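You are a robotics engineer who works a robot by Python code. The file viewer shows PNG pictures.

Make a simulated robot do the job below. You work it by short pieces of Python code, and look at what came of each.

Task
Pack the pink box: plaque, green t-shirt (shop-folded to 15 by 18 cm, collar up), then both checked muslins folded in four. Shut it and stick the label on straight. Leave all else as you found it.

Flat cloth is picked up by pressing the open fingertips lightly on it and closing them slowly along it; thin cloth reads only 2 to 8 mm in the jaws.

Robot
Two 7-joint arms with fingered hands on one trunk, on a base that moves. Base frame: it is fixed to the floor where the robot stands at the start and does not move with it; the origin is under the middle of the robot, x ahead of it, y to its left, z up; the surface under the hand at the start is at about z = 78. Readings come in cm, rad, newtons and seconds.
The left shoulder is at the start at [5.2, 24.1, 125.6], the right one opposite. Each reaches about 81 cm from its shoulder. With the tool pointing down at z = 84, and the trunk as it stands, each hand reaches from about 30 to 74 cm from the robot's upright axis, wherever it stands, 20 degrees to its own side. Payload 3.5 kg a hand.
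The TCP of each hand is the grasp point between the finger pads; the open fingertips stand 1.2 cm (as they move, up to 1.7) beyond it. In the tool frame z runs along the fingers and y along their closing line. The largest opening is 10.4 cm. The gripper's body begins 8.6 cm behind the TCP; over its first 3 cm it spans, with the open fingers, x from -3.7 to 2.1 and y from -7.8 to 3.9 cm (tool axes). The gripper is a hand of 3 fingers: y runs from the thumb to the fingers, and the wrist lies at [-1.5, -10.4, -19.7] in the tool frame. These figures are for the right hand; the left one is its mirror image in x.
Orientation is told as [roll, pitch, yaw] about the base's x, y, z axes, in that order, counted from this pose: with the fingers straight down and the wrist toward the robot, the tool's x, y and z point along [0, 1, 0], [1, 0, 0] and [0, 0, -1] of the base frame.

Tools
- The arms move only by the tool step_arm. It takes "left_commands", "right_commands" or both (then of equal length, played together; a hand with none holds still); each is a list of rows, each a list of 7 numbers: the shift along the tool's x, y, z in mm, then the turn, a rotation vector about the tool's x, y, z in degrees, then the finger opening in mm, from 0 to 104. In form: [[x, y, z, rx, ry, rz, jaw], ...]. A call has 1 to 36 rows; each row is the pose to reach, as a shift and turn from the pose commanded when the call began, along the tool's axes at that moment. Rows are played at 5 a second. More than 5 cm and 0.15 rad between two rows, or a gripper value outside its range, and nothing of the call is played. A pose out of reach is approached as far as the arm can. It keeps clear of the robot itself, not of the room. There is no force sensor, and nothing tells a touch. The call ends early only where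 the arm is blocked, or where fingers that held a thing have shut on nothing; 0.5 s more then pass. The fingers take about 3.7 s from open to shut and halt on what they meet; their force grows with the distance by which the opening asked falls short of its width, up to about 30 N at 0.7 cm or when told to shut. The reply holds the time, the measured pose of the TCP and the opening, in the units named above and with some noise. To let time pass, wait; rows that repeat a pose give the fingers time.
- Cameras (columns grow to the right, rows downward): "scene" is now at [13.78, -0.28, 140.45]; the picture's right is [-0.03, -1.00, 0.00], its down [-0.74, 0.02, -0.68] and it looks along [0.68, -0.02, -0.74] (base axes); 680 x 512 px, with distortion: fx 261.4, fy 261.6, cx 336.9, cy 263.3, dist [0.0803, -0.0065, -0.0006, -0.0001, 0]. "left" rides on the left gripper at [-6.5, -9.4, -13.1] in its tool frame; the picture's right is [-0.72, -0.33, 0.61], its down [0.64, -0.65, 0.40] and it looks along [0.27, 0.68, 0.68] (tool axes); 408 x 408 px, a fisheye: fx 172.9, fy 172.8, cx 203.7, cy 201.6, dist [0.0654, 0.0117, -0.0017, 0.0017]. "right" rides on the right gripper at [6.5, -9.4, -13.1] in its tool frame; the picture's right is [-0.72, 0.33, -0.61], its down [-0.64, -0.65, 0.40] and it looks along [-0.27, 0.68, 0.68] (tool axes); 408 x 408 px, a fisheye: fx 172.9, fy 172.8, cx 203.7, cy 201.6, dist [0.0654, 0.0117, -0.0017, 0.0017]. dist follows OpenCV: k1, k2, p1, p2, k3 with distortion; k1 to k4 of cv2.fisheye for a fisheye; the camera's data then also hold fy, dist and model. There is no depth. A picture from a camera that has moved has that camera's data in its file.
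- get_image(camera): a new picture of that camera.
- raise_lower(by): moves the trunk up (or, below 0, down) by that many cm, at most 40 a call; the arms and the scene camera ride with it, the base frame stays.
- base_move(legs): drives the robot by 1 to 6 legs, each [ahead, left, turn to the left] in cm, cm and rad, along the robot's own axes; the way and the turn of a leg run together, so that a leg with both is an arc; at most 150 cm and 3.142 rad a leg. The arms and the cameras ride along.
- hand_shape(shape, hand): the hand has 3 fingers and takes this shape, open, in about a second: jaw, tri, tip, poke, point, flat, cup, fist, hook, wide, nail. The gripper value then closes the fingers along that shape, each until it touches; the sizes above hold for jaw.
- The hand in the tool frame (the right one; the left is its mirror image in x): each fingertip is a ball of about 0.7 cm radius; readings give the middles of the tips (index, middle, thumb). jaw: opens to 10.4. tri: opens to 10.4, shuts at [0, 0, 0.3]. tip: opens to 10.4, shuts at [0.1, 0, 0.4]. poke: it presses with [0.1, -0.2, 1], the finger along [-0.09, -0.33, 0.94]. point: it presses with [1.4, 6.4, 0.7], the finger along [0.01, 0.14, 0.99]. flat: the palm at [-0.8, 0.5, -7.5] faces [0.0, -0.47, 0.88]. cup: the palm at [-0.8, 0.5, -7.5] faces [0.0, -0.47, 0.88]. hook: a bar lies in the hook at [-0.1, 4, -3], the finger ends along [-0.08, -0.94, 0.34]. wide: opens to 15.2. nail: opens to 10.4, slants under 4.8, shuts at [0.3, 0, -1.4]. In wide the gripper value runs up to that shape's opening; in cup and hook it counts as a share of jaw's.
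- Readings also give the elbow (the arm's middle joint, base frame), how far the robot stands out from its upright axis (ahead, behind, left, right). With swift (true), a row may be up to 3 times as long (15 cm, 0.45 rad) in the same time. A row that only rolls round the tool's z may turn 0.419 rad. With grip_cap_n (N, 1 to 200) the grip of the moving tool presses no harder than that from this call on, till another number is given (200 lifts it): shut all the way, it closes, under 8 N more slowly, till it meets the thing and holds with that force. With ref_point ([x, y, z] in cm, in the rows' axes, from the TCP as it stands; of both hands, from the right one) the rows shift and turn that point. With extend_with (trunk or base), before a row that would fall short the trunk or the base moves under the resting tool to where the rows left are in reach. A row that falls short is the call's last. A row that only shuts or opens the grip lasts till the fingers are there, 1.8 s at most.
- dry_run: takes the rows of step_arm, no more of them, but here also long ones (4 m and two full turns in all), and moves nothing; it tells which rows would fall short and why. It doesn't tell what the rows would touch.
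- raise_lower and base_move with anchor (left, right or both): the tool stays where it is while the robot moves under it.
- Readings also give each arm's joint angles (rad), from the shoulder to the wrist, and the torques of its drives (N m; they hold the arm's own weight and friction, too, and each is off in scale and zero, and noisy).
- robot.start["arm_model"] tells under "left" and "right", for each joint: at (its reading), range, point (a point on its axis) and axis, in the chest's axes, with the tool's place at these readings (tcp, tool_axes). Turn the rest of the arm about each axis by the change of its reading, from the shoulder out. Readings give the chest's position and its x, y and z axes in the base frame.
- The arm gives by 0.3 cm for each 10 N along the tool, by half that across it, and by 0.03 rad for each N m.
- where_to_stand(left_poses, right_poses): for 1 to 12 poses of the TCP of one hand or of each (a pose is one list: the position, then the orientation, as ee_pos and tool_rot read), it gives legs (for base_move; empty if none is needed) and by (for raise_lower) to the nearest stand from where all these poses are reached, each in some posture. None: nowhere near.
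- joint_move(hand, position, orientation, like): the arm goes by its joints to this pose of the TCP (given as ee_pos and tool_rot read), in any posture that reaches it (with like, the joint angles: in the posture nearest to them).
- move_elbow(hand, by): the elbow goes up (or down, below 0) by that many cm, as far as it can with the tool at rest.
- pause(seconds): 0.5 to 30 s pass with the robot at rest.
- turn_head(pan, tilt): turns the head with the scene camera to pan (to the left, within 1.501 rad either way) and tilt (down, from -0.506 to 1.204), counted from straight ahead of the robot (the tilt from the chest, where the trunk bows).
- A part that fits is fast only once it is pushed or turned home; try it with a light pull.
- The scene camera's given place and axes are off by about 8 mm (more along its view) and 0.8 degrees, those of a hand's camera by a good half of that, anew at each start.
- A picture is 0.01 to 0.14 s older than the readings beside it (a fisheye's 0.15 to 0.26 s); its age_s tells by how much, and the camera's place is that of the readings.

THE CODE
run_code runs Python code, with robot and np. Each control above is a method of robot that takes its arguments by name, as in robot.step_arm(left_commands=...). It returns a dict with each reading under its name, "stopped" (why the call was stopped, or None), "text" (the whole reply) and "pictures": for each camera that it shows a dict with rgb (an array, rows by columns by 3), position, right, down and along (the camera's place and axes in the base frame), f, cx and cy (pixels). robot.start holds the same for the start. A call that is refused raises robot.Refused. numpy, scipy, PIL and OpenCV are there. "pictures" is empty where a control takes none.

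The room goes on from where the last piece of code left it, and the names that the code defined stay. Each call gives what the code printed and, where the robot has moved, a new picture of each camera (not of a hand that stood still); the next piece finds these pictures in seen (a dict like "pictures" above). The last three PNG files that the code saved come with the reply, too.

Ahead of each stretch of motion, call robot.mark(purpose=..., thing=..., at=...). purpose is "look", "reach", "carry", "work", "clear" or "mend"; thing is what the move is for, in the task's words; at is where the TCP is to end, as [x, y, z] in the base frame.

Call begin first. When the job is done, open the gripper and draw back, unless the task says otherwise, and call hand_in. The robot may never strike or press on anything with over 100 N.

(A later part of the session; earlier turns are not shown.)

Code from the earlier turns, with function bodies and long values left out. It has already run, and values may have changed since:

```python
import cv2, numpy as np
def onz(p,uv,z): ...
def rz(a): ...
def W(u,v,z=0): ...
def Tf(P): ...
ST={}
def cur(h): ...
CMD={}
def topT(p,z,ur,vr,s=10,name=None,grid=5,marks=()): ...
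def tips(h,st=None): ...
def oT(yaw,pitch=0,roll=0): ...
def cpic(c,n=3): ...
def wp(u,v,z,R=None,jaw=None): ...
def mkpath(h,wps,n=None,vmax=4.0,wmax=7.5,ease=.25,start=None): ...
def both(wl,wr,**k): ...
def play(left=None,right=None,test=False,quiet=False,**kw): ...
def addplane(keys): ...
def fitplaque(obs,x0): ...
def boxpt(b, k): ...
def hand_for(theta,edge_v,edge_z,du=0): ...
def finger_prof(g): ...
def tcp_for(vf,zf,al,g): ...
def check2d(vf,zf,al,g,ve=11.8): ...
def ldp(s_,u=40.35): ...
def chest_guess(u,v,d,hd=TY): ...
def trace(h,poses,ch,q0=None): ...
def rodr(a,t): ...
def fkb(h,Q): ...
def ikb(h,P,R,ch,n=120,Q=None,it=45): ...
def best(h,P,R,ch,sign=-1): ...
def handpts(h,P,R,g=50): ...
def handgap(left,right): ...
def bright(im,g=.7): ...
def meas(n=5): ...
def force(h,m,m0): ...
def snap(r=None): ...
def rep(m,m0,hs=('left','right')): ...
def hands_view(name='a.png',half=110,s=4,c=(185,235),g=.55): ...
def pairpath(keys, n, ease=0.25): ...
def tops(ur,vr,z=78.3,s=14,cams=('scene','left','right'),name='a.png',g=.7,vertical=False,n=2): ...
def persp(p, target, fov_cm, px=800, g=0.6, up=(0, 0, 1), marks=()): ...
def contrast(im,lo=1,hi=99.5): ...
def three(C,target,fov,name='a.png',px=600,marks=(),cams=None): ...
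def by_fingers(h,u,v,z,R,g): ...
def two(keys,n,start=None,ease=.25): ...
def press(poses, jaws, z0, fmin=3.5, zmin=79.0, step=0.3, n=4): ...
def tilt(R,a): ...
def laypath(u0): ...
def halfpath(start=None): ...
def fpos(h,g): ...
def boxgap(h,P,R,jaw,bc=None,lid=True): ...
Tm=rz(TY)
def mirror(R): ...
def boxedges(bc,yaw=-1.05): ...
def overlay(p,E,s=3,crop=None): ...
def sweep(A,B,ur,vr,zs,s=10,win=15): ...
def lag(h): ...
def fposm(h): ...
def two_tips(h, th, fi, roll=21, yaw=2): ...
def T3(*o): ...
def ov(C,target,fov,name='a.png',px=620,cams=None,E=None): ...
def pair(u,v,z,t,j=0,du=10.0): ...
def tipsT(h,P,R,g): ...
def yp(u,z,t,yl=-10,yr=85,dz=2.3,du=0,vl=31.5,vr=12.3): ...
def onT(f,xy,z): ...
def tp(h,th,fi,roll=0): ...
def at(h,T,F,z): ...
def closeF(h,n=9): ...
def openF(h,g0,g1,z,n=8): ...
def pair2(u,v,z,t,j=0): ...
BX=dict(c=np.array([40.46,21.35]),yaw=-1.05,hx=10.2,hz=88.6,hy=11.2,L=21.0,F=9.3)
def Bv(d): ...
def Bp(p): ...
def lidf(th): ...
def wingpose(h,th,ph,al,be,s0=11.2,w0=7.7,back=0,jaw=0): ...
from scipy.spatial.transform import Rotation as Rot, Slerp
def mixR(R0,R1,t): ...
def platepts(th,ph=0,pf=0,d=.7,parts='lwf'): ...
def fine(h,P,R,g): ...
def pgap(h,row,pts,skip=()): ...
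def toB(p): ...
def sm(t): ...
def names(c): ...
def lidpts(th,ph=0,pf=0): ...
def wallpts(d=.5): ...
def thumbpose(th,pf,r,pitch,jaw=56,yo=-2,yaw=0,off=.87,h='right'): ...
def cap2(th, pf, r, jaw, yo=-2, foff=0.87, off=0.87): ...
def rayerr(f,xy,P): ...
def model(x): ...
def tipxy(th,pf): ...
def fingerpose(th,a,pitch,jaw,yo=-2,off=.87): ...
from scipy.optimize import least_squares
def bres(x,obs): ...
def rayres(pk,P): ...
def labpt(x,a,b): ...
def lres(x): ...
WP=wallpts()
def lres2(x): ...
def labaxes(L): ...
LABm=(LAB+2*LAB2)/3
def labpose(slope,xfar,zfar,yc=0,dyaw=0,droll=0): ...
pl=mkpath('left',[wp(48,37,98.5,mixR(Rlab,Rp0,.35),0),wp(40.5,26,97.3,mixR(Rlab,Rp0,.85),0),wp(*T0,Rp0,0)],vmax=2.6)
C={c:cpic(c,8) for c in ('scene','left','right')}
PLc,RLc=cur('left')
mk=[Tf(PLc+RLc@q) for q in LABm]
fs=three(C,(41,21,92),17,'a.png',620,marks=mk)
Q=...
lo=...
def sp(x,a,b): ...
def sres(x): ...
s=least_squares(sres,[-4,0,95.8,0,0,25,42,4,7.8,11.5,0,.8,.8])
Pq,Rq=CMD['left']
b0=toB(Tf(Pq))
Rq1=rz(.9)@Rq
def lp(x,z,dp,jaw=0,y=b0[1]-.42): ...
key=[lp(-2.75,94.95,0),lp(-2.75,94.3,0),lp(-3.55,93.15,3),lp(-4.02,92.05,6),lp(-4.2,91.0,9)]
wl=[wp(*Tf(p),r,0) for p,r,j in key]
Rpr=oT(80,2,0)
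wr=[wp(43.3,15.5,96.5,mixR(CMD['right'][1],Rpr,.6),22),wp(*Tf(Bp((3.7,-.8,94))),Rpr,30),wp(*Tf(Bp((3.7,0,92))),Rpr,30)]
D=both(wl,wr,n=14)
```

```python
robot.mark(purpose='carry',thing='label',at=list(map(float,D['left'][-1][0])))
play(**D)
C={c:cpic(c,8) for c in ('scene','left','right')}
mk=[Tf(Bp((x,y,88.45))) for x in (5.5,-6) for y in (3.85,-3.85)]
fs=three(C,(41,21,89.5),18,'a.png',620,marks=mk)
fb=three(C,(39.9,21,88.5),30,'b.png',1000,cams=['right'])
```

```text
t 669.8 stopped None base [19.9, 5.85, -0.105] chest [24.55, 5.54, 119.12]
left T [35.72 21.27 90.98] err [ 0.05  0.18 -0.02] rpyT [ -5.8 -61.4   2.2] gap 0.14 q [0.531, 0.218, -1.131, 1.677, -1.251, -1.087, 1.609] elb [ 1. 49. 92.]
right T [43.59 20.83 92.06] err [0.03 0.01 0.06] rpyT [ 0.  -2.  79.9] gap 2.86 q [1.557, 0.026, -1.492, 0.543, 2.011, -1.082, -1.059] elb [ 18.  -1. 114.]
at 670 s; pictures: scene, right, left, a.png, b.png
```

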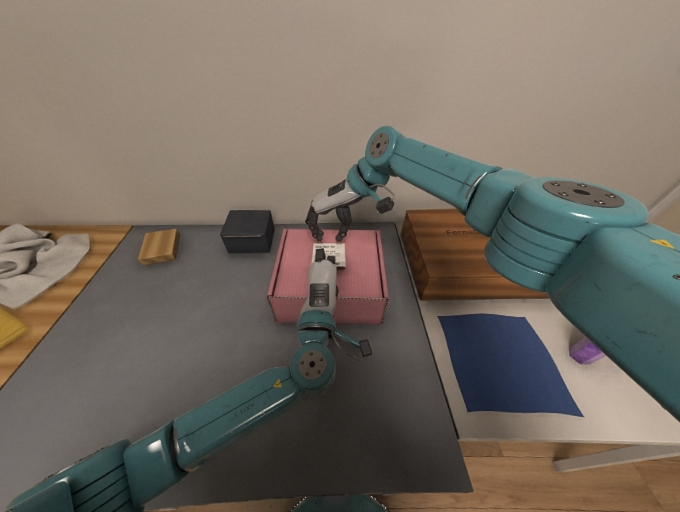

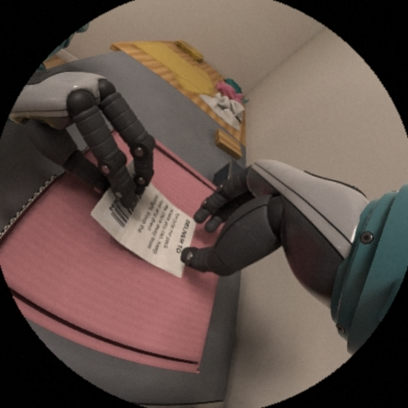

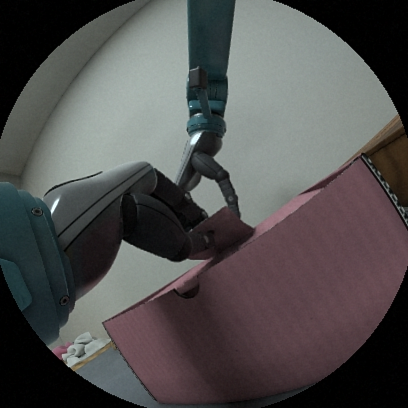

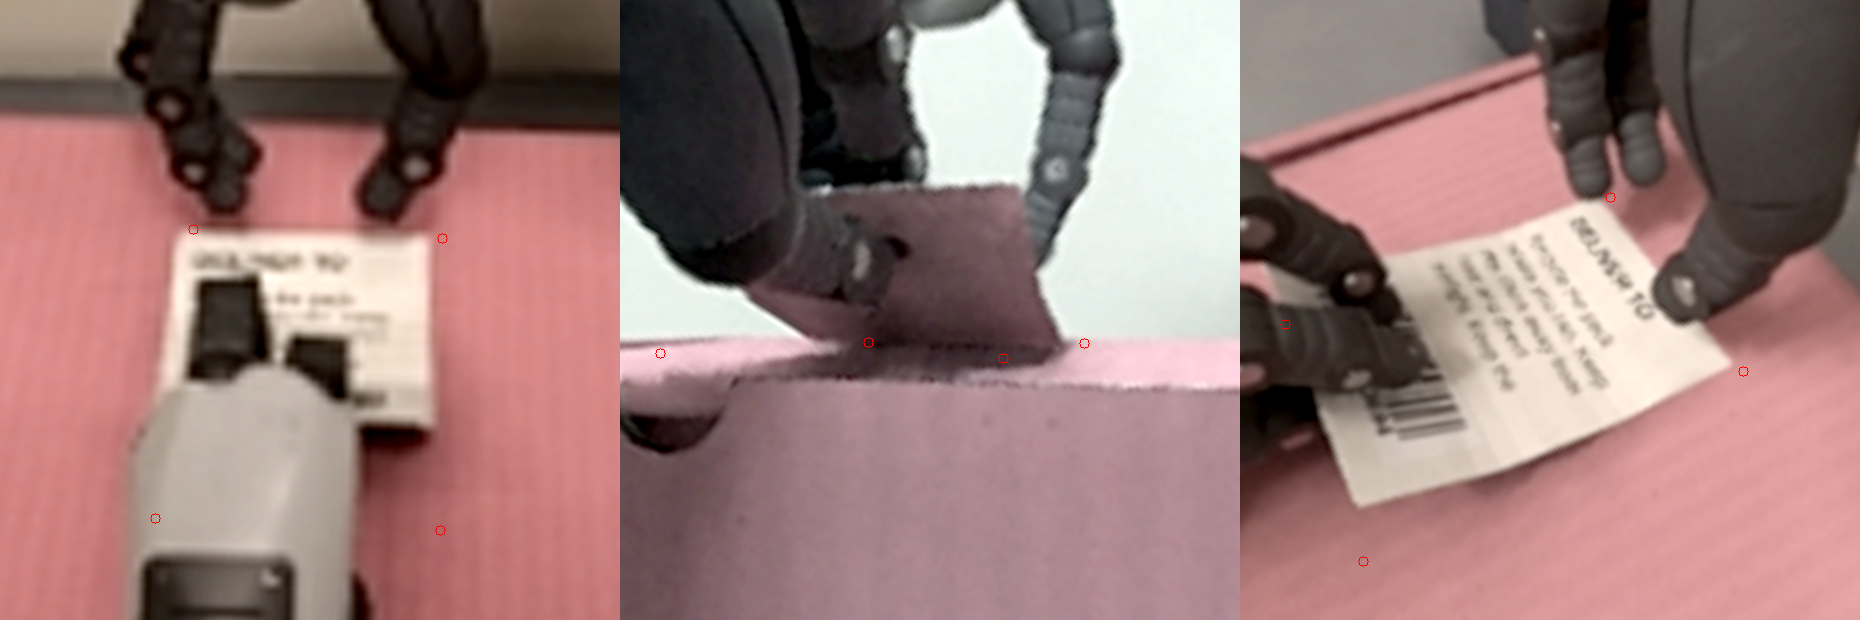

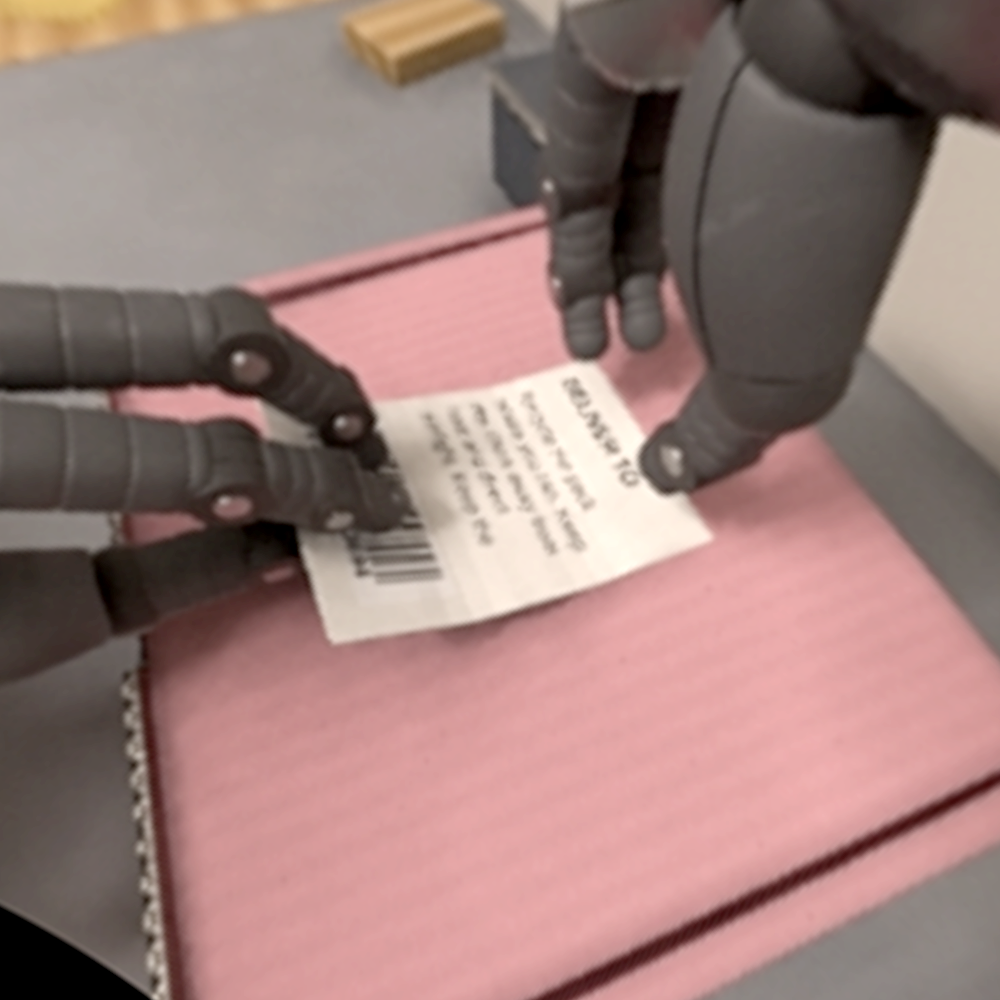

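```python
def oB(f,xy,z=88.45):
    p,uv=f(xy); return toB(Tf(np.ravel(onz(p,uv,z))))
a,b=oB(fs[0],(180,231)),oB(fs[0],(430,236)); print('scene',a,b,np.degrees(np.arctan2(b[0]-a[0],a[1]-b[1])))
a,b,c=oB(fs[2],(1598-1240,197)),oB(fs[2],(1731-1240,363)),oB(fs[2],(1620-1240,423)); print('right',a,b,c,np.degrees(np.arctan2(b[0]-a[0],a[1]-b[1])),np.degrees(np.arctan2(b[1]-c[1],b[0]-c[0])))
a,b=oB(fb[0],(530,1000)),oB(fb[0],(1000,778)); print('lid edge',a,b,np.degrees(np.arctan2(b[1]-a[1],b[0]-a[0])))
print('NR',toB(T3(fs[0]((433,428)),fs[1]((1018-620,184)),fs[2]((1360-1240,506)))[0]))
print([toB(Tf(t)) for t in tips('right')])
```

```text
scene [ 5.39  4.25 88.45] [ 5.56 -3.47 88.45] 1.2614907487971387
right [ 5.11  4.05 88.45] [ 5.33 -3.47 88.45] [ 1.47 -3.61 88.45] 1.6757283539968846 2.077174765162808
lid edge [13.44 29.46 88.45] [-13.89  -2.83  88.45] -130.24431163786141
NR [-5.22 -3.76 91.78]
[array([ 3.37,  2.27, 91.71]), array([ 4.99,  2.14, 91.72]), array([ 3.55, -2.13, 91.68])]
at 670 s; pictures: none, as the robot has not moved
```

```python
a,b=oB(fb[0],(560,986)),oB(fb[0],(980,788)); print('lid edge R',a,b,np.degrees(np.arctan2(b[1]-a[1],b[0]-a[0])))
a,b=oB(fb[0],(285,297)),oB(fb[0],(540,226)); print('lid edge L',a,b,np.degrees(np.arctan2(b[1]-a[1],b[0]-a[0])))
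a,b=oB(fb[0],(128,700)),oB(fb[0],(157,980)); print('front',a,b,np.degrees(np.arctan2(b[0]-a[0],a[1]-b[1])))
a,b=oB(fs[0],(10,113)),oB(fs[0],(610,130)); print('back',a,b,np.degrees(np.arctan2(b[0]-a[0],a[1]-b[1])))
t1=topT(C['right'],88.45,(27,53),(6,36),s=30,name='a.png',grid=100)
t2=topT(C['scene'],88.45,(27,53),(6,36),s=30,name='b.png',grid=100)
```

```text
lid edge R [ -3.05 -11.34  88.45] [  7.77 -11.56  88.45] -1.164818379234386
lid edge L [-4.19 10.95 88.45] [ 6.22 11.25 88.45] 1.6507183279226874
front [-10.88  -2.06  88.45] [-10.82  -8.19  88.45] 0.5607890692212533
back [10.75 10.35 88.45] [10.9  -9.25 88.45] 0.4384795481653804
at 670 s; pictures: a.png, b.png
```

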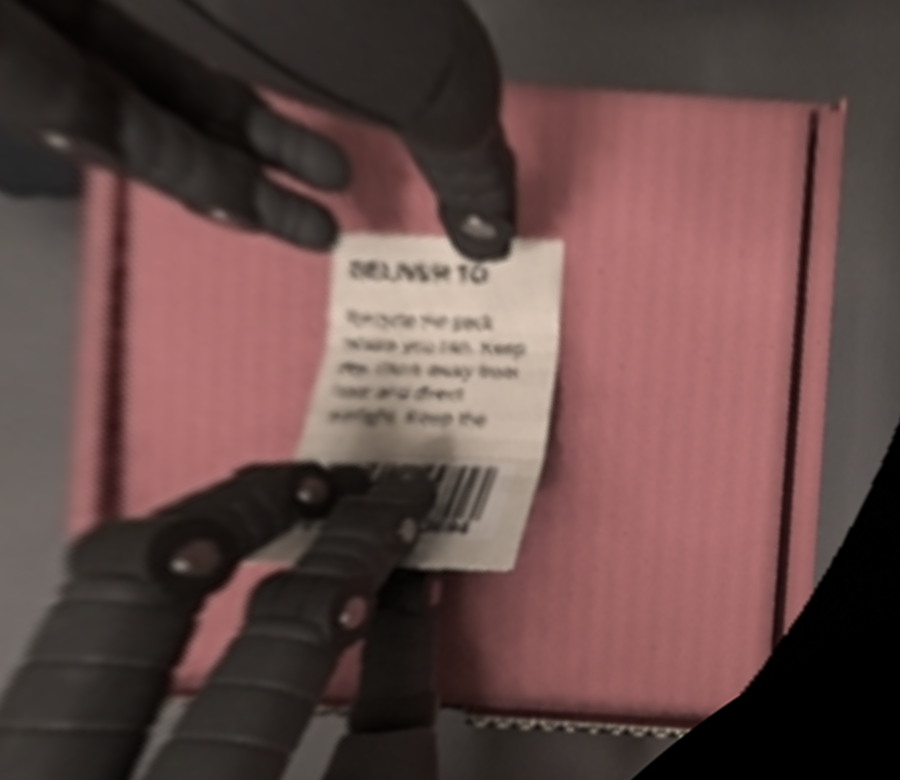

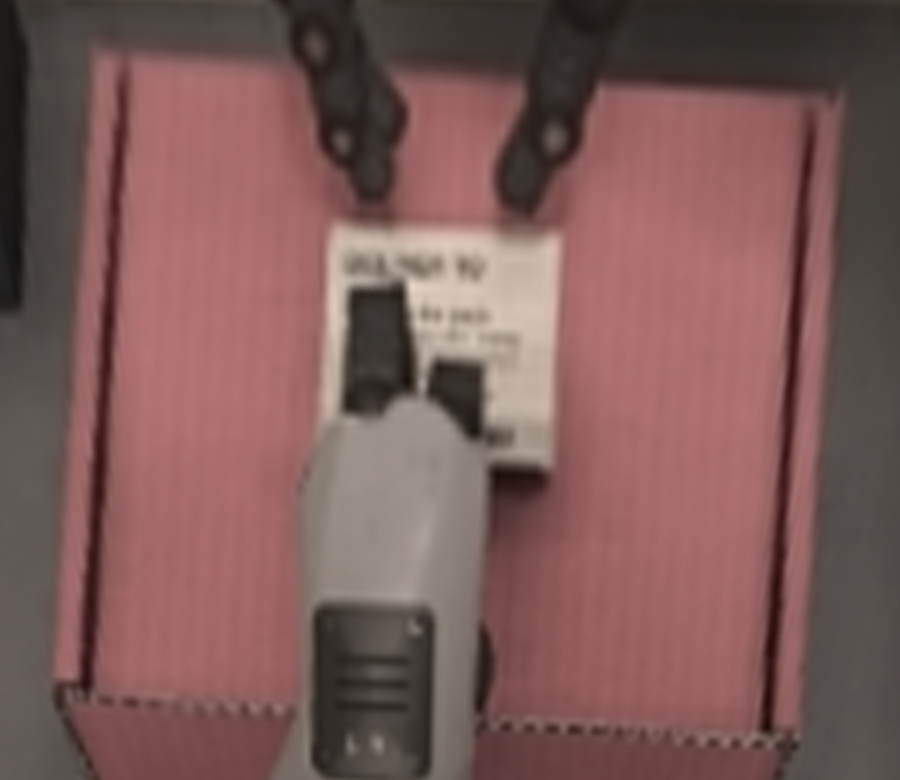

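```python
def rp(x,y,z,j=30,R=None): return (Bp((x,y,z)),Rpr if R is None else R,j)
pr=[rp(3.6,.1,91.4),rp(3.4,.2,90.5),rp(3.3,.25,89.8),rp(3.3,.25,89.4),rp(3.3,.25,89.2)]
robot.mark(purpose='work',thing='label',at=list(map(float,pr[-1][0])))
play(right=pr,grip_cap_n=15)
print(lag('right'),[toB(Tf(t)) for t in tips('right')])
C={c:cpic(c,5) for c in ('scene','left','right')}
fs=three(C,(41,21,89.5),24,'a.png',620,marks=mk)
```

```text
t 671.1 stopped None base [19.9, 5.85, -0.105] chest [24.5, 5.53, 119.14]
right T [43.2  21.12 89.63] err [0.02 0.03 0.43] rpyT [-0.1 -1.9 79.9] gap 2.94 q [1.51, 0.012, -1.484, 0.524, 1.991, -1.052, -1.086] elb [ 17.  -1. 113.]
0.4300000000000068 [array([ 2.96,  2.54, 89.27]), array([ 4.59,  2.41, 89.29]), array([ 3.1 , -2.  , 89.26])]
at 671 s; pictures: scene, right, a.png
```

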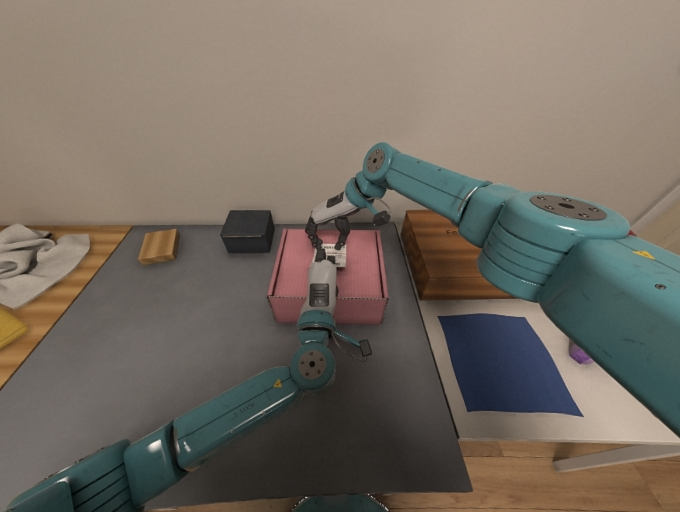

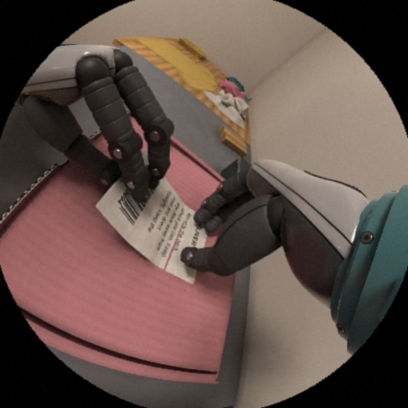

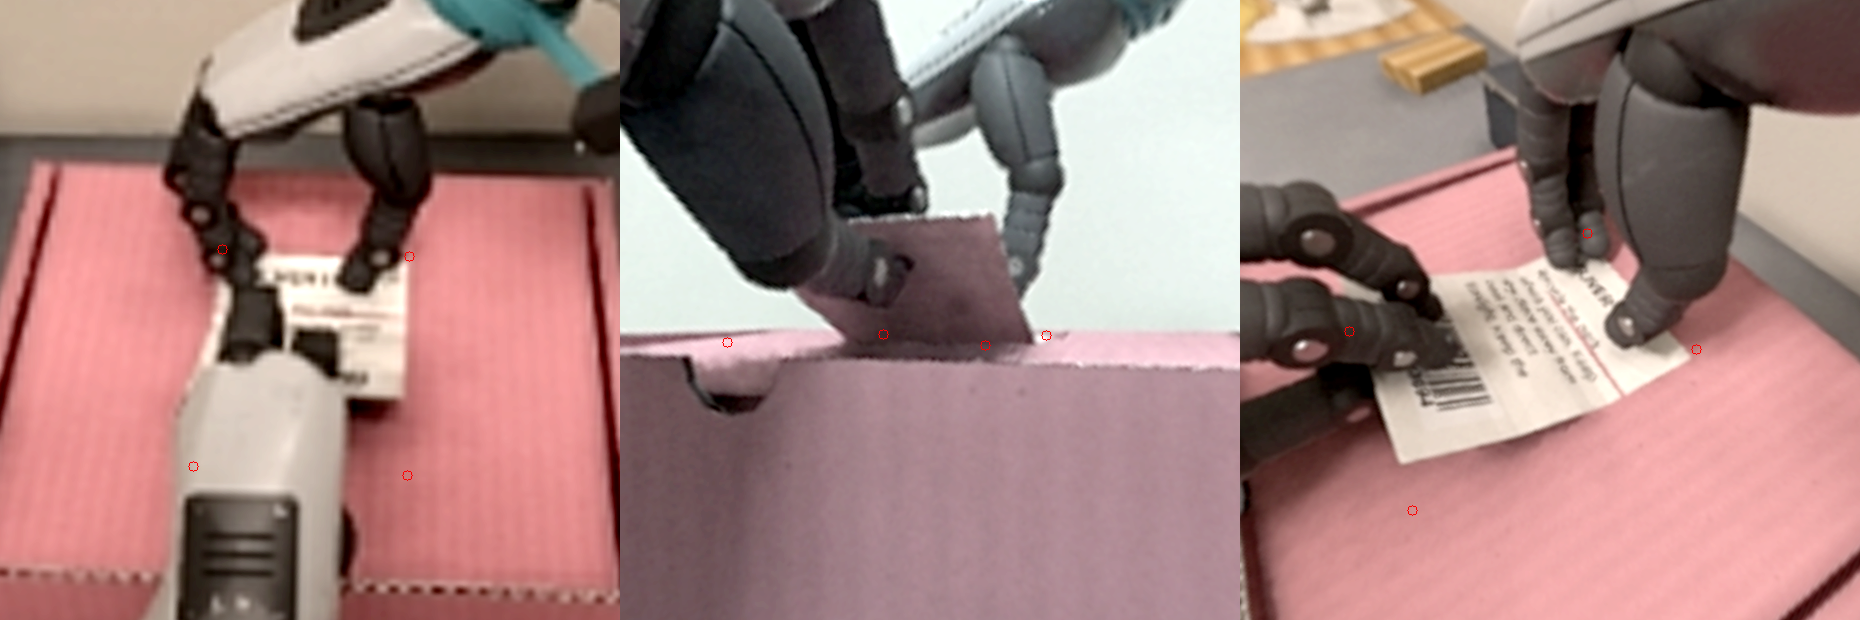

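```python
Rrest=oT(-30,42,0)
k1=[lp(-4.3,91.05,9.5,8),lp(-4.9,91.2,11,16)]
k2=[lp(-7.5,91.5,13,18),lp(-11,92.8,15,22,y=.8)]
wl=[wp(*Tf(p),r,j) for p,r,j in k2]+[wp(25.5,30,96,mixR(k2[-1][1],Rrest,.5),32),wp(25,40,97.5,Rrest,40)]
pl=k1+[(p,r,max(j,16)) for p,r,j in mkpath('left',wl,vmax=2.6,start=k1[-1])]
print([(toB(Tf(r[0])),round(r[2])) for r in pl]); print([pgap('left',r,WP)[0] for r in pl]); print([toB(tipsT('left',*r)[2]) for r in pl[:8]])
pr=[rp(3.3,.25,89.42)]*len(pl)
print(handgap(pl,pr)); play(left=pl,right=pr,test=True)
```

```text
[(array([-4.3 , -0.23, 91.05]), 8), (array([-4.9 , -0.23, 91.2 ]), 16), (array([-5.25, -0.25, 91.21]), 16), (array([-6.29, -0.27, 91.31]), 17), (array([-8.01, -0.19, 91.61]), 19), (array([-10.16,   0.37,  92.37]), 21), (array([-11.95,   1.64,  93.4 ]), 24), (array([-13.24,   3.47,  94.37]), 27), (array([-14.22,   5.53,  95.24]), 29), (array([-14.88,   7.77,  95.94]), 32), (array([-15.24,  10.13,  96.48]), 34), (array([-15.56,  12.51,  96.93]), 36), (array([-15.81,  14.83,  97.27]), 38), (array([-15.96,  16.56,  97.43]), 39), (array([-16.04,  17.6 ,  97.49]), 40), (array([-16.06,  17.95,  97.5 ]), 40)]
[1.0, 1.1, 1.2, 0.9, 1.1, 1.8, 3.3, 4.9, 6.2, 7.2, 7.9, 8.5, 9.4, 10.3, 10.9, 11.1]
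[array([-4.57, -0.29, 89.94]), array([-5.41, -0.3 , 89.76]), array([-5.77, -0.32, 89.76]), array([-6.85, -0.33, 89.84]), array([-8.64, -0.26, 90.08]), array([-10.89,   0.29,  90.77]), array([-12.81,   1.61,  91.69]), array([-14.24,   3.52,  92.58])]
[ 4.4  4.7  5.   5.9  7.1  8.1  9.7 11.5 12.6 13.6 14.7 15.9 17.3 18.3 19.  19.2]
16 rows: every row is in reach
at 671 s; pictures: scene
```

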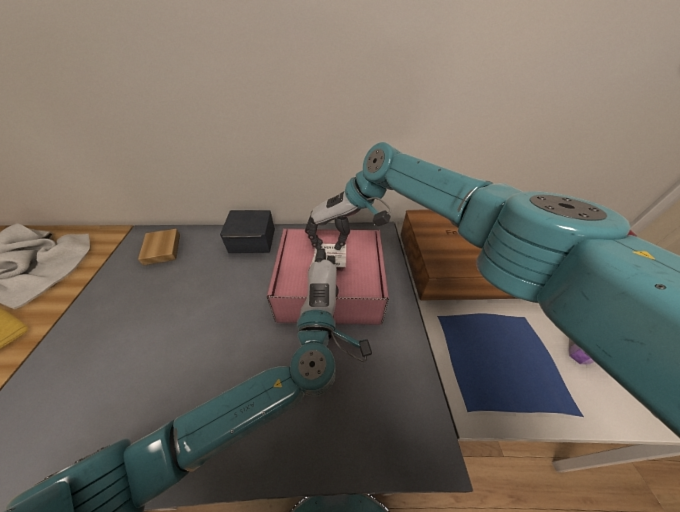

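```python
robot.mark(purpose='clear',thing='label',at=list(map(float,pl[-1][0])))
pl2=[lp(-4.2,91.0,9,6),lp(-4.2,91.03,9.2,11),lp(-4.3,91.1,9.8,14)]+pl[1:]
play(left=pl2,right=[rp(3.3,.25,89.42)]*len(pl2))
print(lag('right'))
C={c:cpic(c,6) for c in ('scene','left','right')}
fs=three(C,(40,21,88.5),24,'a.png',620)
```

```text
t 675.2 stopped None base [19.9, 5.85, -0.105] chest [24.51, 5.53, 119.11]
left T [24.98 40.16 97.43] err [-0.02  0.16 -0.07] rpyT [  0.1 -42.  -30.2] gap 4.19 q [0.403, 1.391, -0.831, 2.456, -0.518, -0.511, 1.637] elb [ -8.  74. 112.]
right T [43.17 21.07 89.64] err [-0.01 -0.02  0.22] rpyT [ 0.  -1.8 79.9] gap 2.93 q [1.511, 0.017, -1.485, 0.534, 1.99, -1.052, -1.079] elb [ 17.  -1. 113.]
0.22000000000001307
at 676 s; pictures: scene, left, a.png
```

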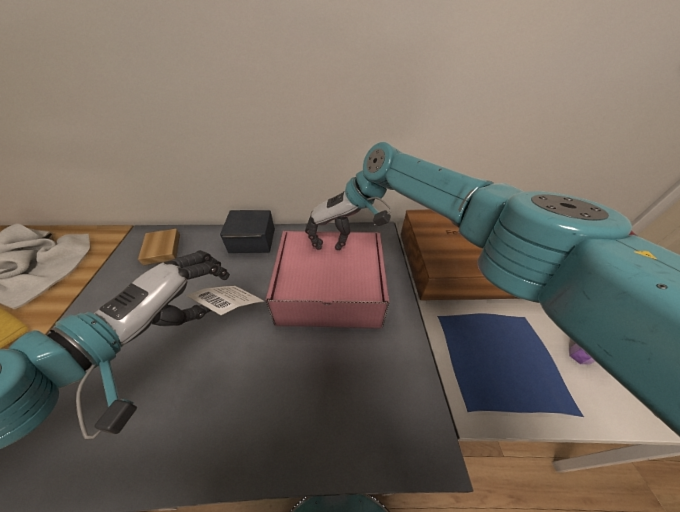

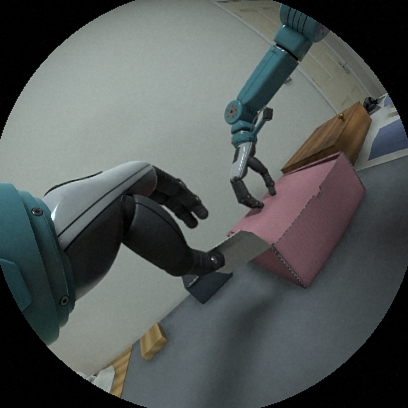

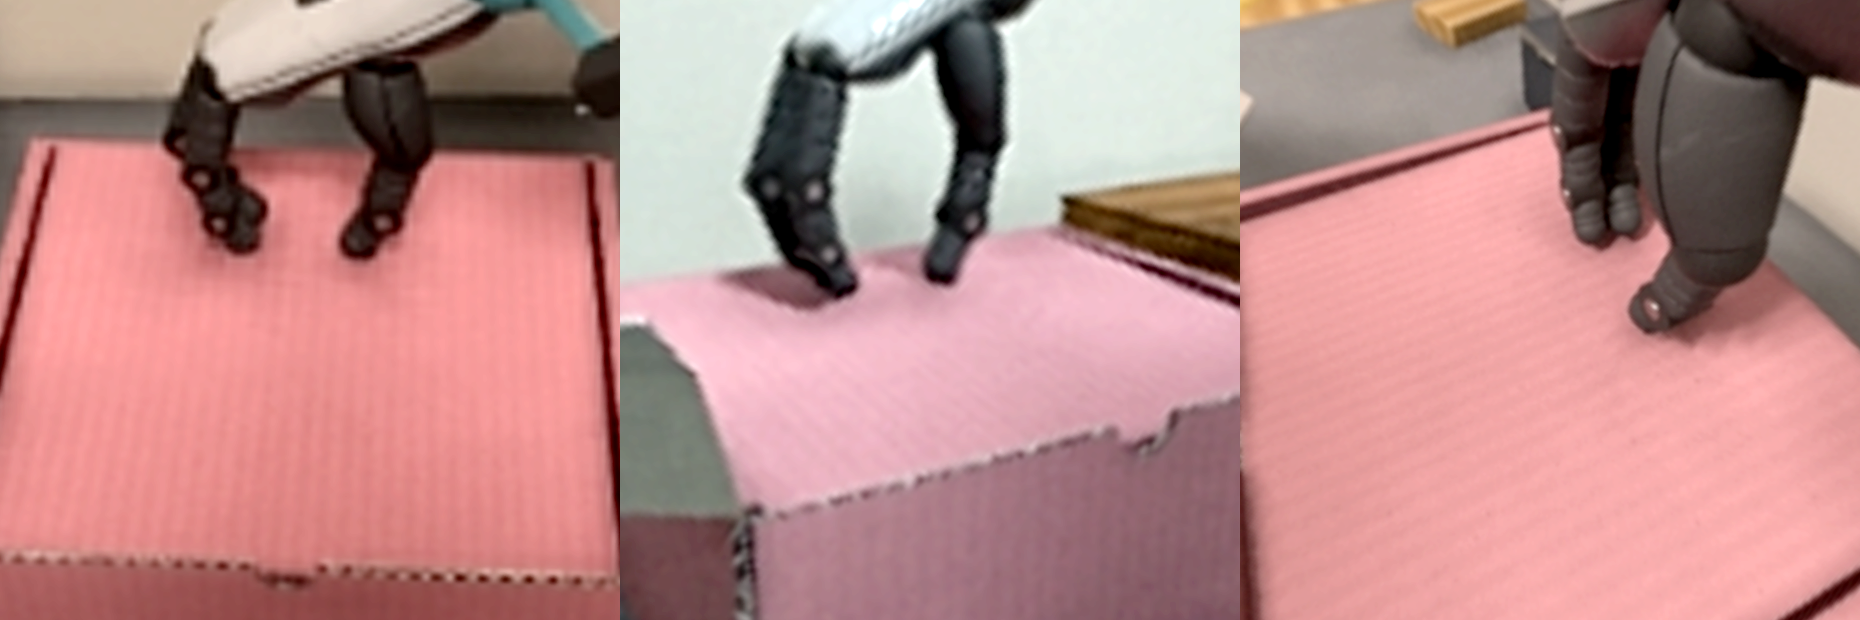

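```python
C={c:cpic(c,8) for c in ('scene','left','right')}
tl=[Tf(t) for t in tips('left')]; print(tl)
fs=three(C,(27,38,95),17,'a.png',620,marks=tl)
fz=three(C,tl[2],7,'b.png',620,marks=tl)
fb=three(C,(39,21,87),36,'c.png',930,cams=['scene','left'],marks=[Tf(Bp((x,y,z))) for x in (-10.7,10.7) for y in (-12.5,12.5) for z in (88.5,78)])
```

```text
[array([26.6 , 38.47, 98.9 ]), array([27.51, 39.95, 98.93]), array([23.26, 41.14, 95.2 ])]
at 676 s; pictures: a.png, b.png, c.png
```

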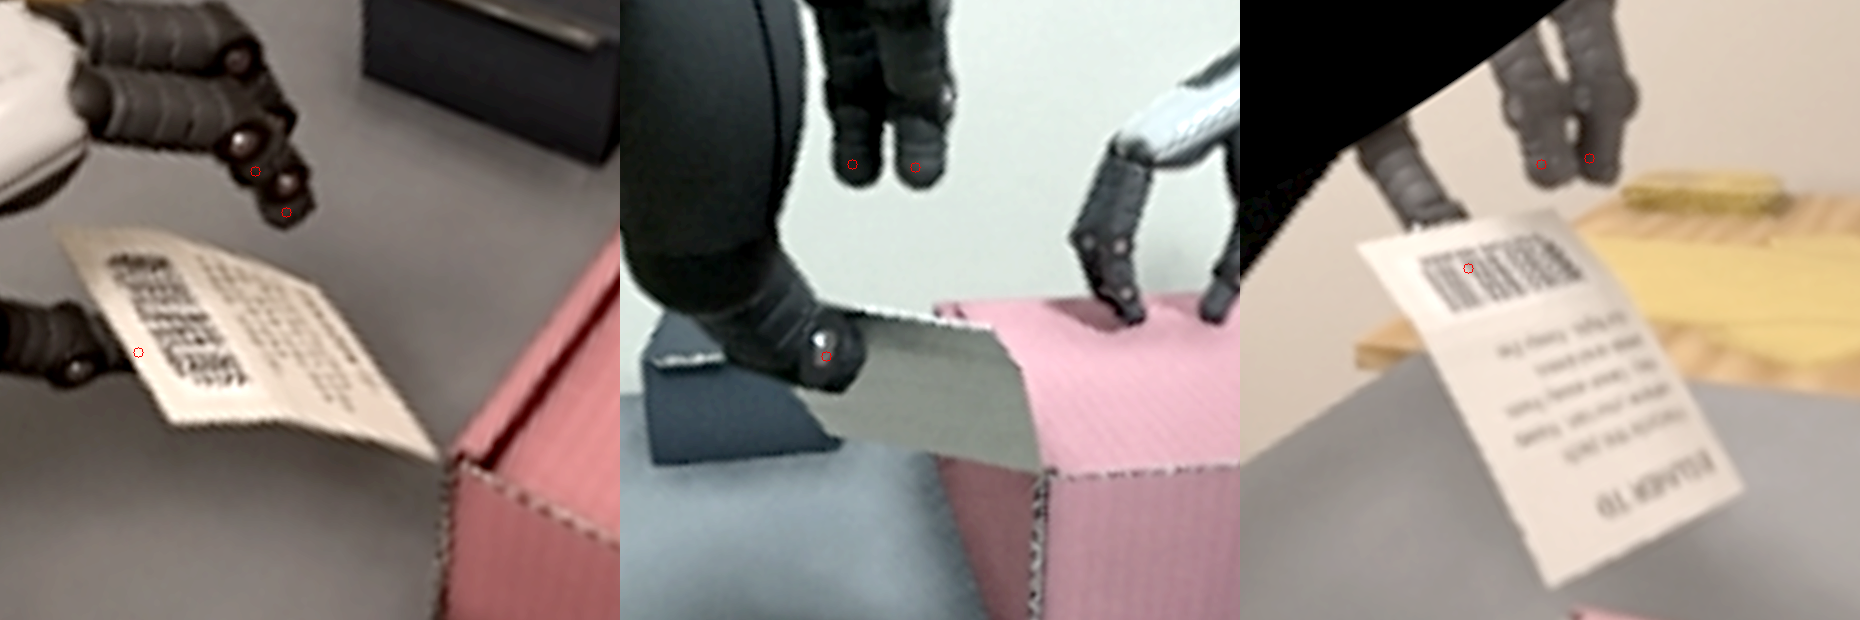

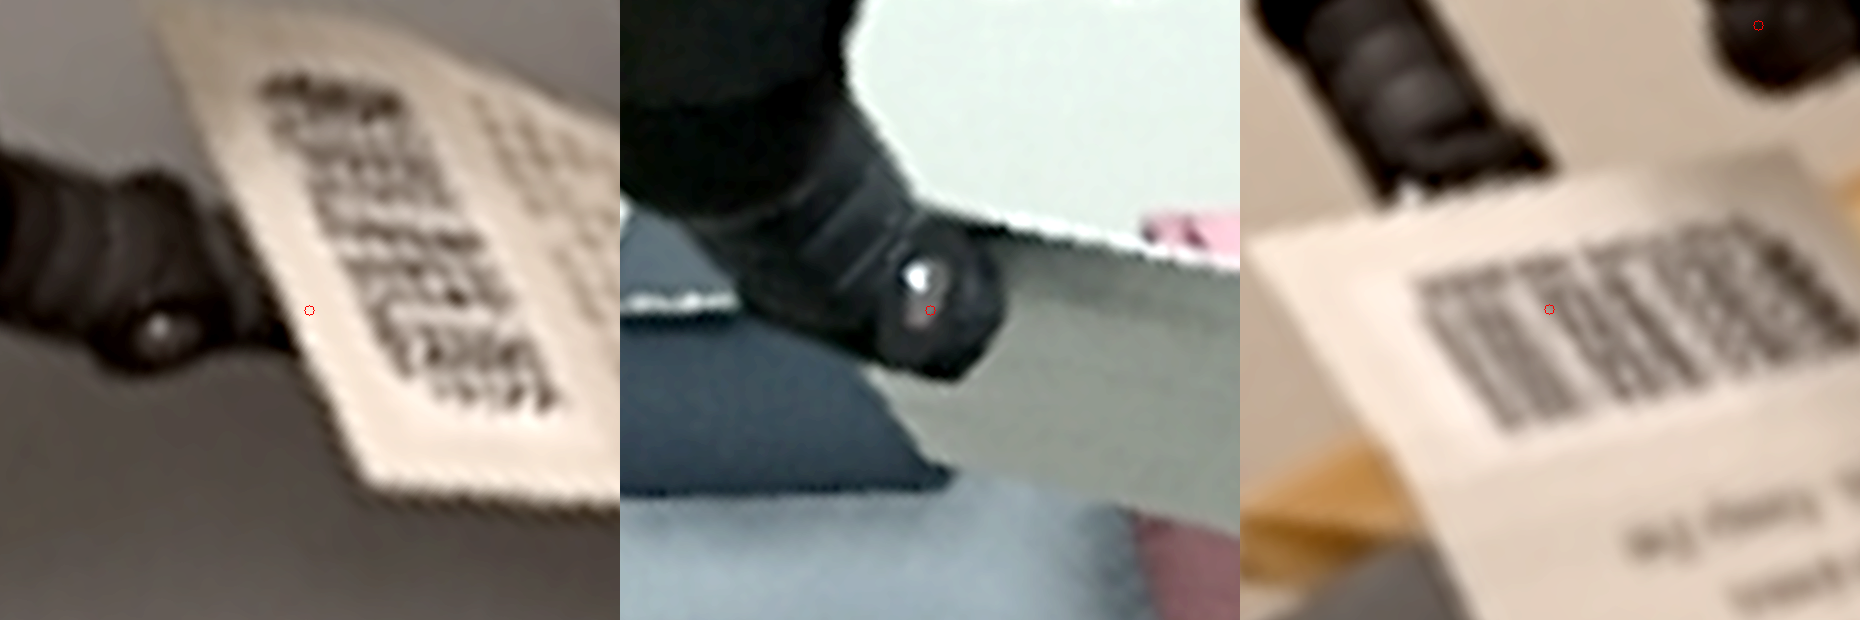

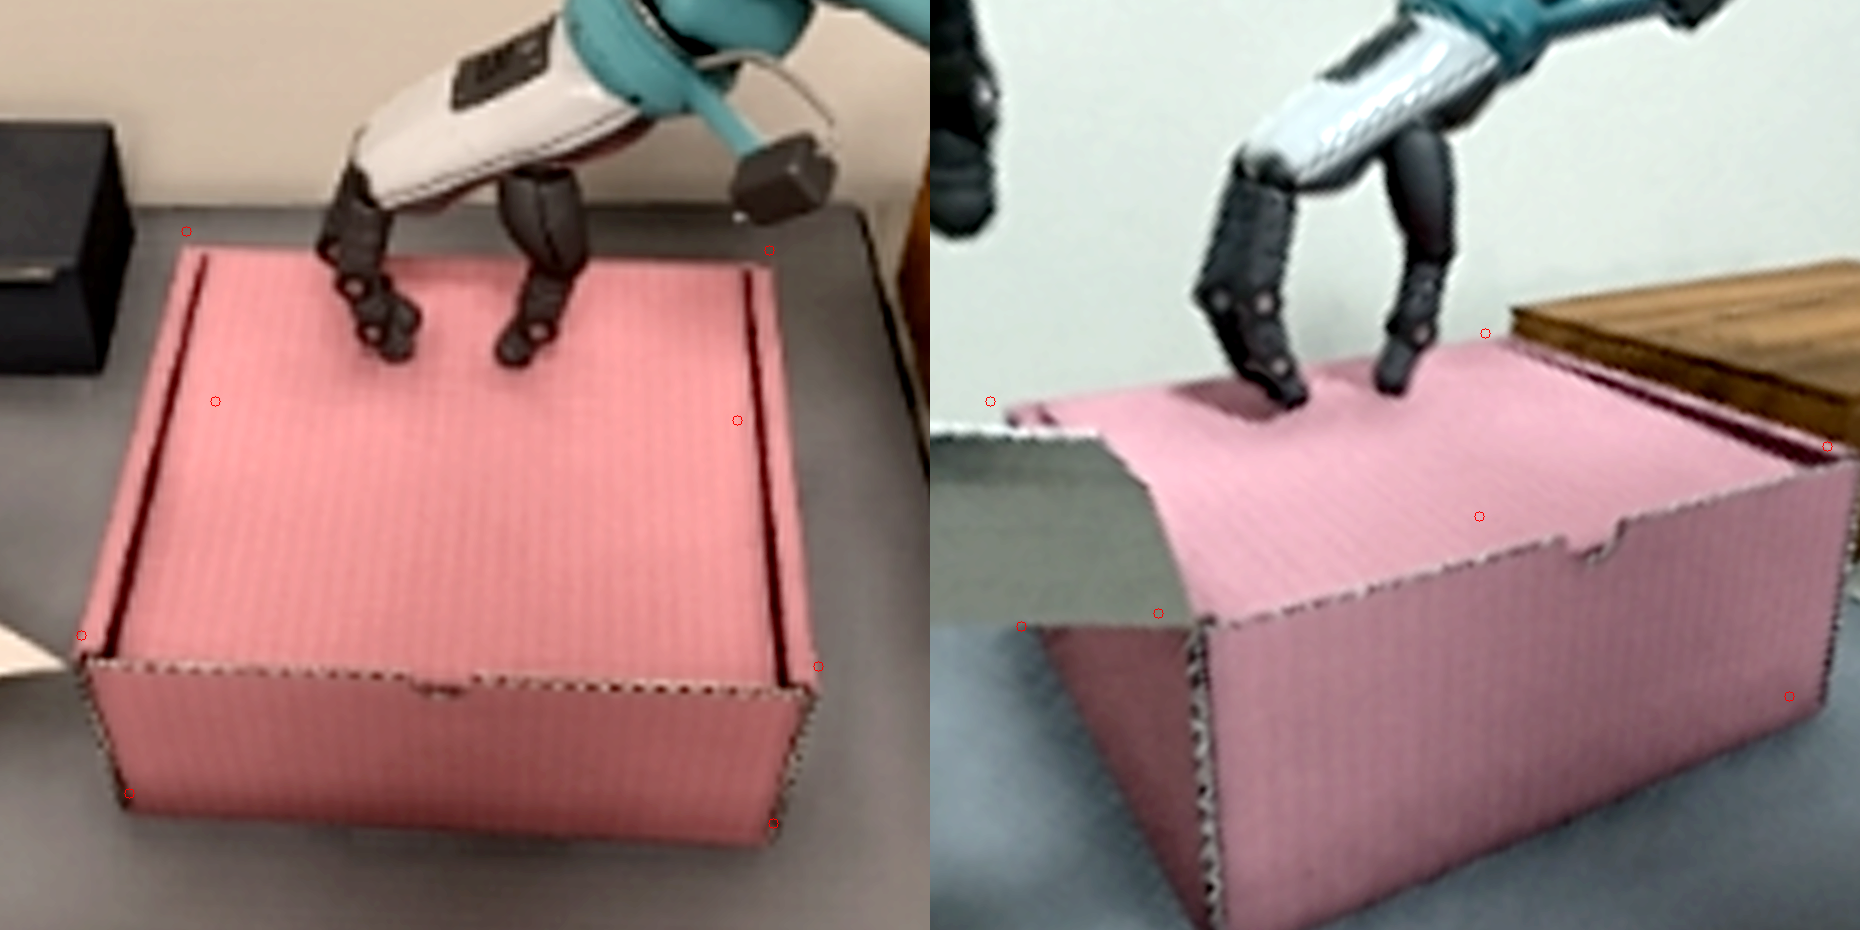

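```python
lo=[(fs[0]((52,228)),(0,1)),(fs[0]((170,425)),(0,-1)),(fs[0]((283,420)),(1,-1)),(fs[0]((447,465)),(3,-1)),
    (fs[1]((992-620,328)),(0,-1)),(fs[1]((1021-620,368)),(1,-1)),(fs[1]((1041-620,472)),(3,-1)),(fs[1]((828-620,435)),(3,1)),
    (fs[2]((1358-1240,243)),(0,-1)),(fs[2]((1563-1240,208)),(0,1)),(fs[2]((1550-1240,590)),(3,-1)),(fs[2]((1746-1240,492)),(3,1))]
def sp3(x,a,b):
    R=rz(x[3])@Rot.from_euler('x',x[4],degrees=True).as_matrix(); s_=np.radians(x[5:8]); L=[x[8],(x[10]-x[8])/2,(x[10]-x[8])/2]; l=np.array([L[i]*np.clip(a-i,0,1) for i in range(3)])
    return W(*(x[:3]+R@np.array([l@np.cos(s_),b*x[9]/2,-l@np.sin(s_)])))
def s3res(x):
    o=[]
    for pk_,(a,b) in lo: o+=list(rayres(pk_,sp3(x,a,b)))
    o+=list(rayres(fs[0]((365,436)),sp3(x,x[11],-1)))
    return o+[(x[9]-7.7)*.5,(x[10]-11.5)*.5,(x[6]-x[7])*.005]
s3=least_squares(s3res,[22.5,41.5,96,-30,0,15,40,40,3.9,7.7,11.5,2]); print(s3.x.round(2),np.abs(s3.fun).max().round(2)); print([Tf(sp3(s3.x,a,b)).round(2) for a in (0,1,2,3) for b in (1,-1)])
print('thumb',tl[2])
obs=[(fb[0]((78,656)),(-10.6,12.5,'t')),(fb[0]((818,691)),(-10.6,-12.5,'t')),(fb[0]((182,246)),(10.6,12.5,'t')),(fb[0]((772,266)),(10.6,-12.5,'t')),(fb[0]((123,811)),(-10.6,12.5,'b')),(fb[0]((775,846)),(-10.6,-12.5,'b')),
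     (fb[1]((1196-930,630)),(-10.6,12.5,'t')),(fb[1]((1004-930,413)),(10.6,12.5,'t')),(fb[1]((1826-930,708)),(-10.6,-12.5,'b'))]
for nm,ob in (('all',obs),('scene',obs[:6])):
    s=least_squares(bres,[39,21,-3.4,88.3,1,1],args=(ob,)); print(nm,s.x.round(2),np.abs(s.fun).max().round(2))
fz=three(C,(26.5,38.5,94),13,'b.png',930,cams=['scene','right'])
print({k:v for k,v in ST.items() if 'left' in k and 'joint' not in k})
```

```text
[ 22.95  41.65  96.48 -31.7    1.25  30.97  40.9   50.75   3.58   7.75  11.47   1.84] 0.2
[array([24.98, 44.94, 96.56]), array([20.91, 38.35, 96.39]), array([27.62, 43.36, 94.72]), array([23.55, 36.77, 94.55]), array([30.18, 41.84, 92.14]), array([26.11, 35.25, 91.97]), array([32.34, 40.59, 89.08]), array([28.27, 34.  , 88.91])]
thumb [23.26 41.14 95.2 ]
all [38.78 20.99 -3.75 88.48  1.01  1.  ] 0.37
scene [38.97 21.11 -3.91 88.42  1.01  1.  ] 0.11
{'left_ee_pos': [65.28, 21.18, 97.43], 'left_tool_rot': [0.002, -0.733, -0.62], 'left_finger_gap': 4.19, 'left_shape': 'jaw', 'left_fingertips': [[-0.64, 2.66, 0.41], [1.09, 2.71, 0.42], [-0.02, -2.96, 0.33]], 'left_elbow': [35.6, 58.0, 112.1], 'trunk travel left (down, up)': [-28.5, 46.9], 'the left hand was carried 1.2 cm aside': ''}
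at 676 s; pictures: b.png
```

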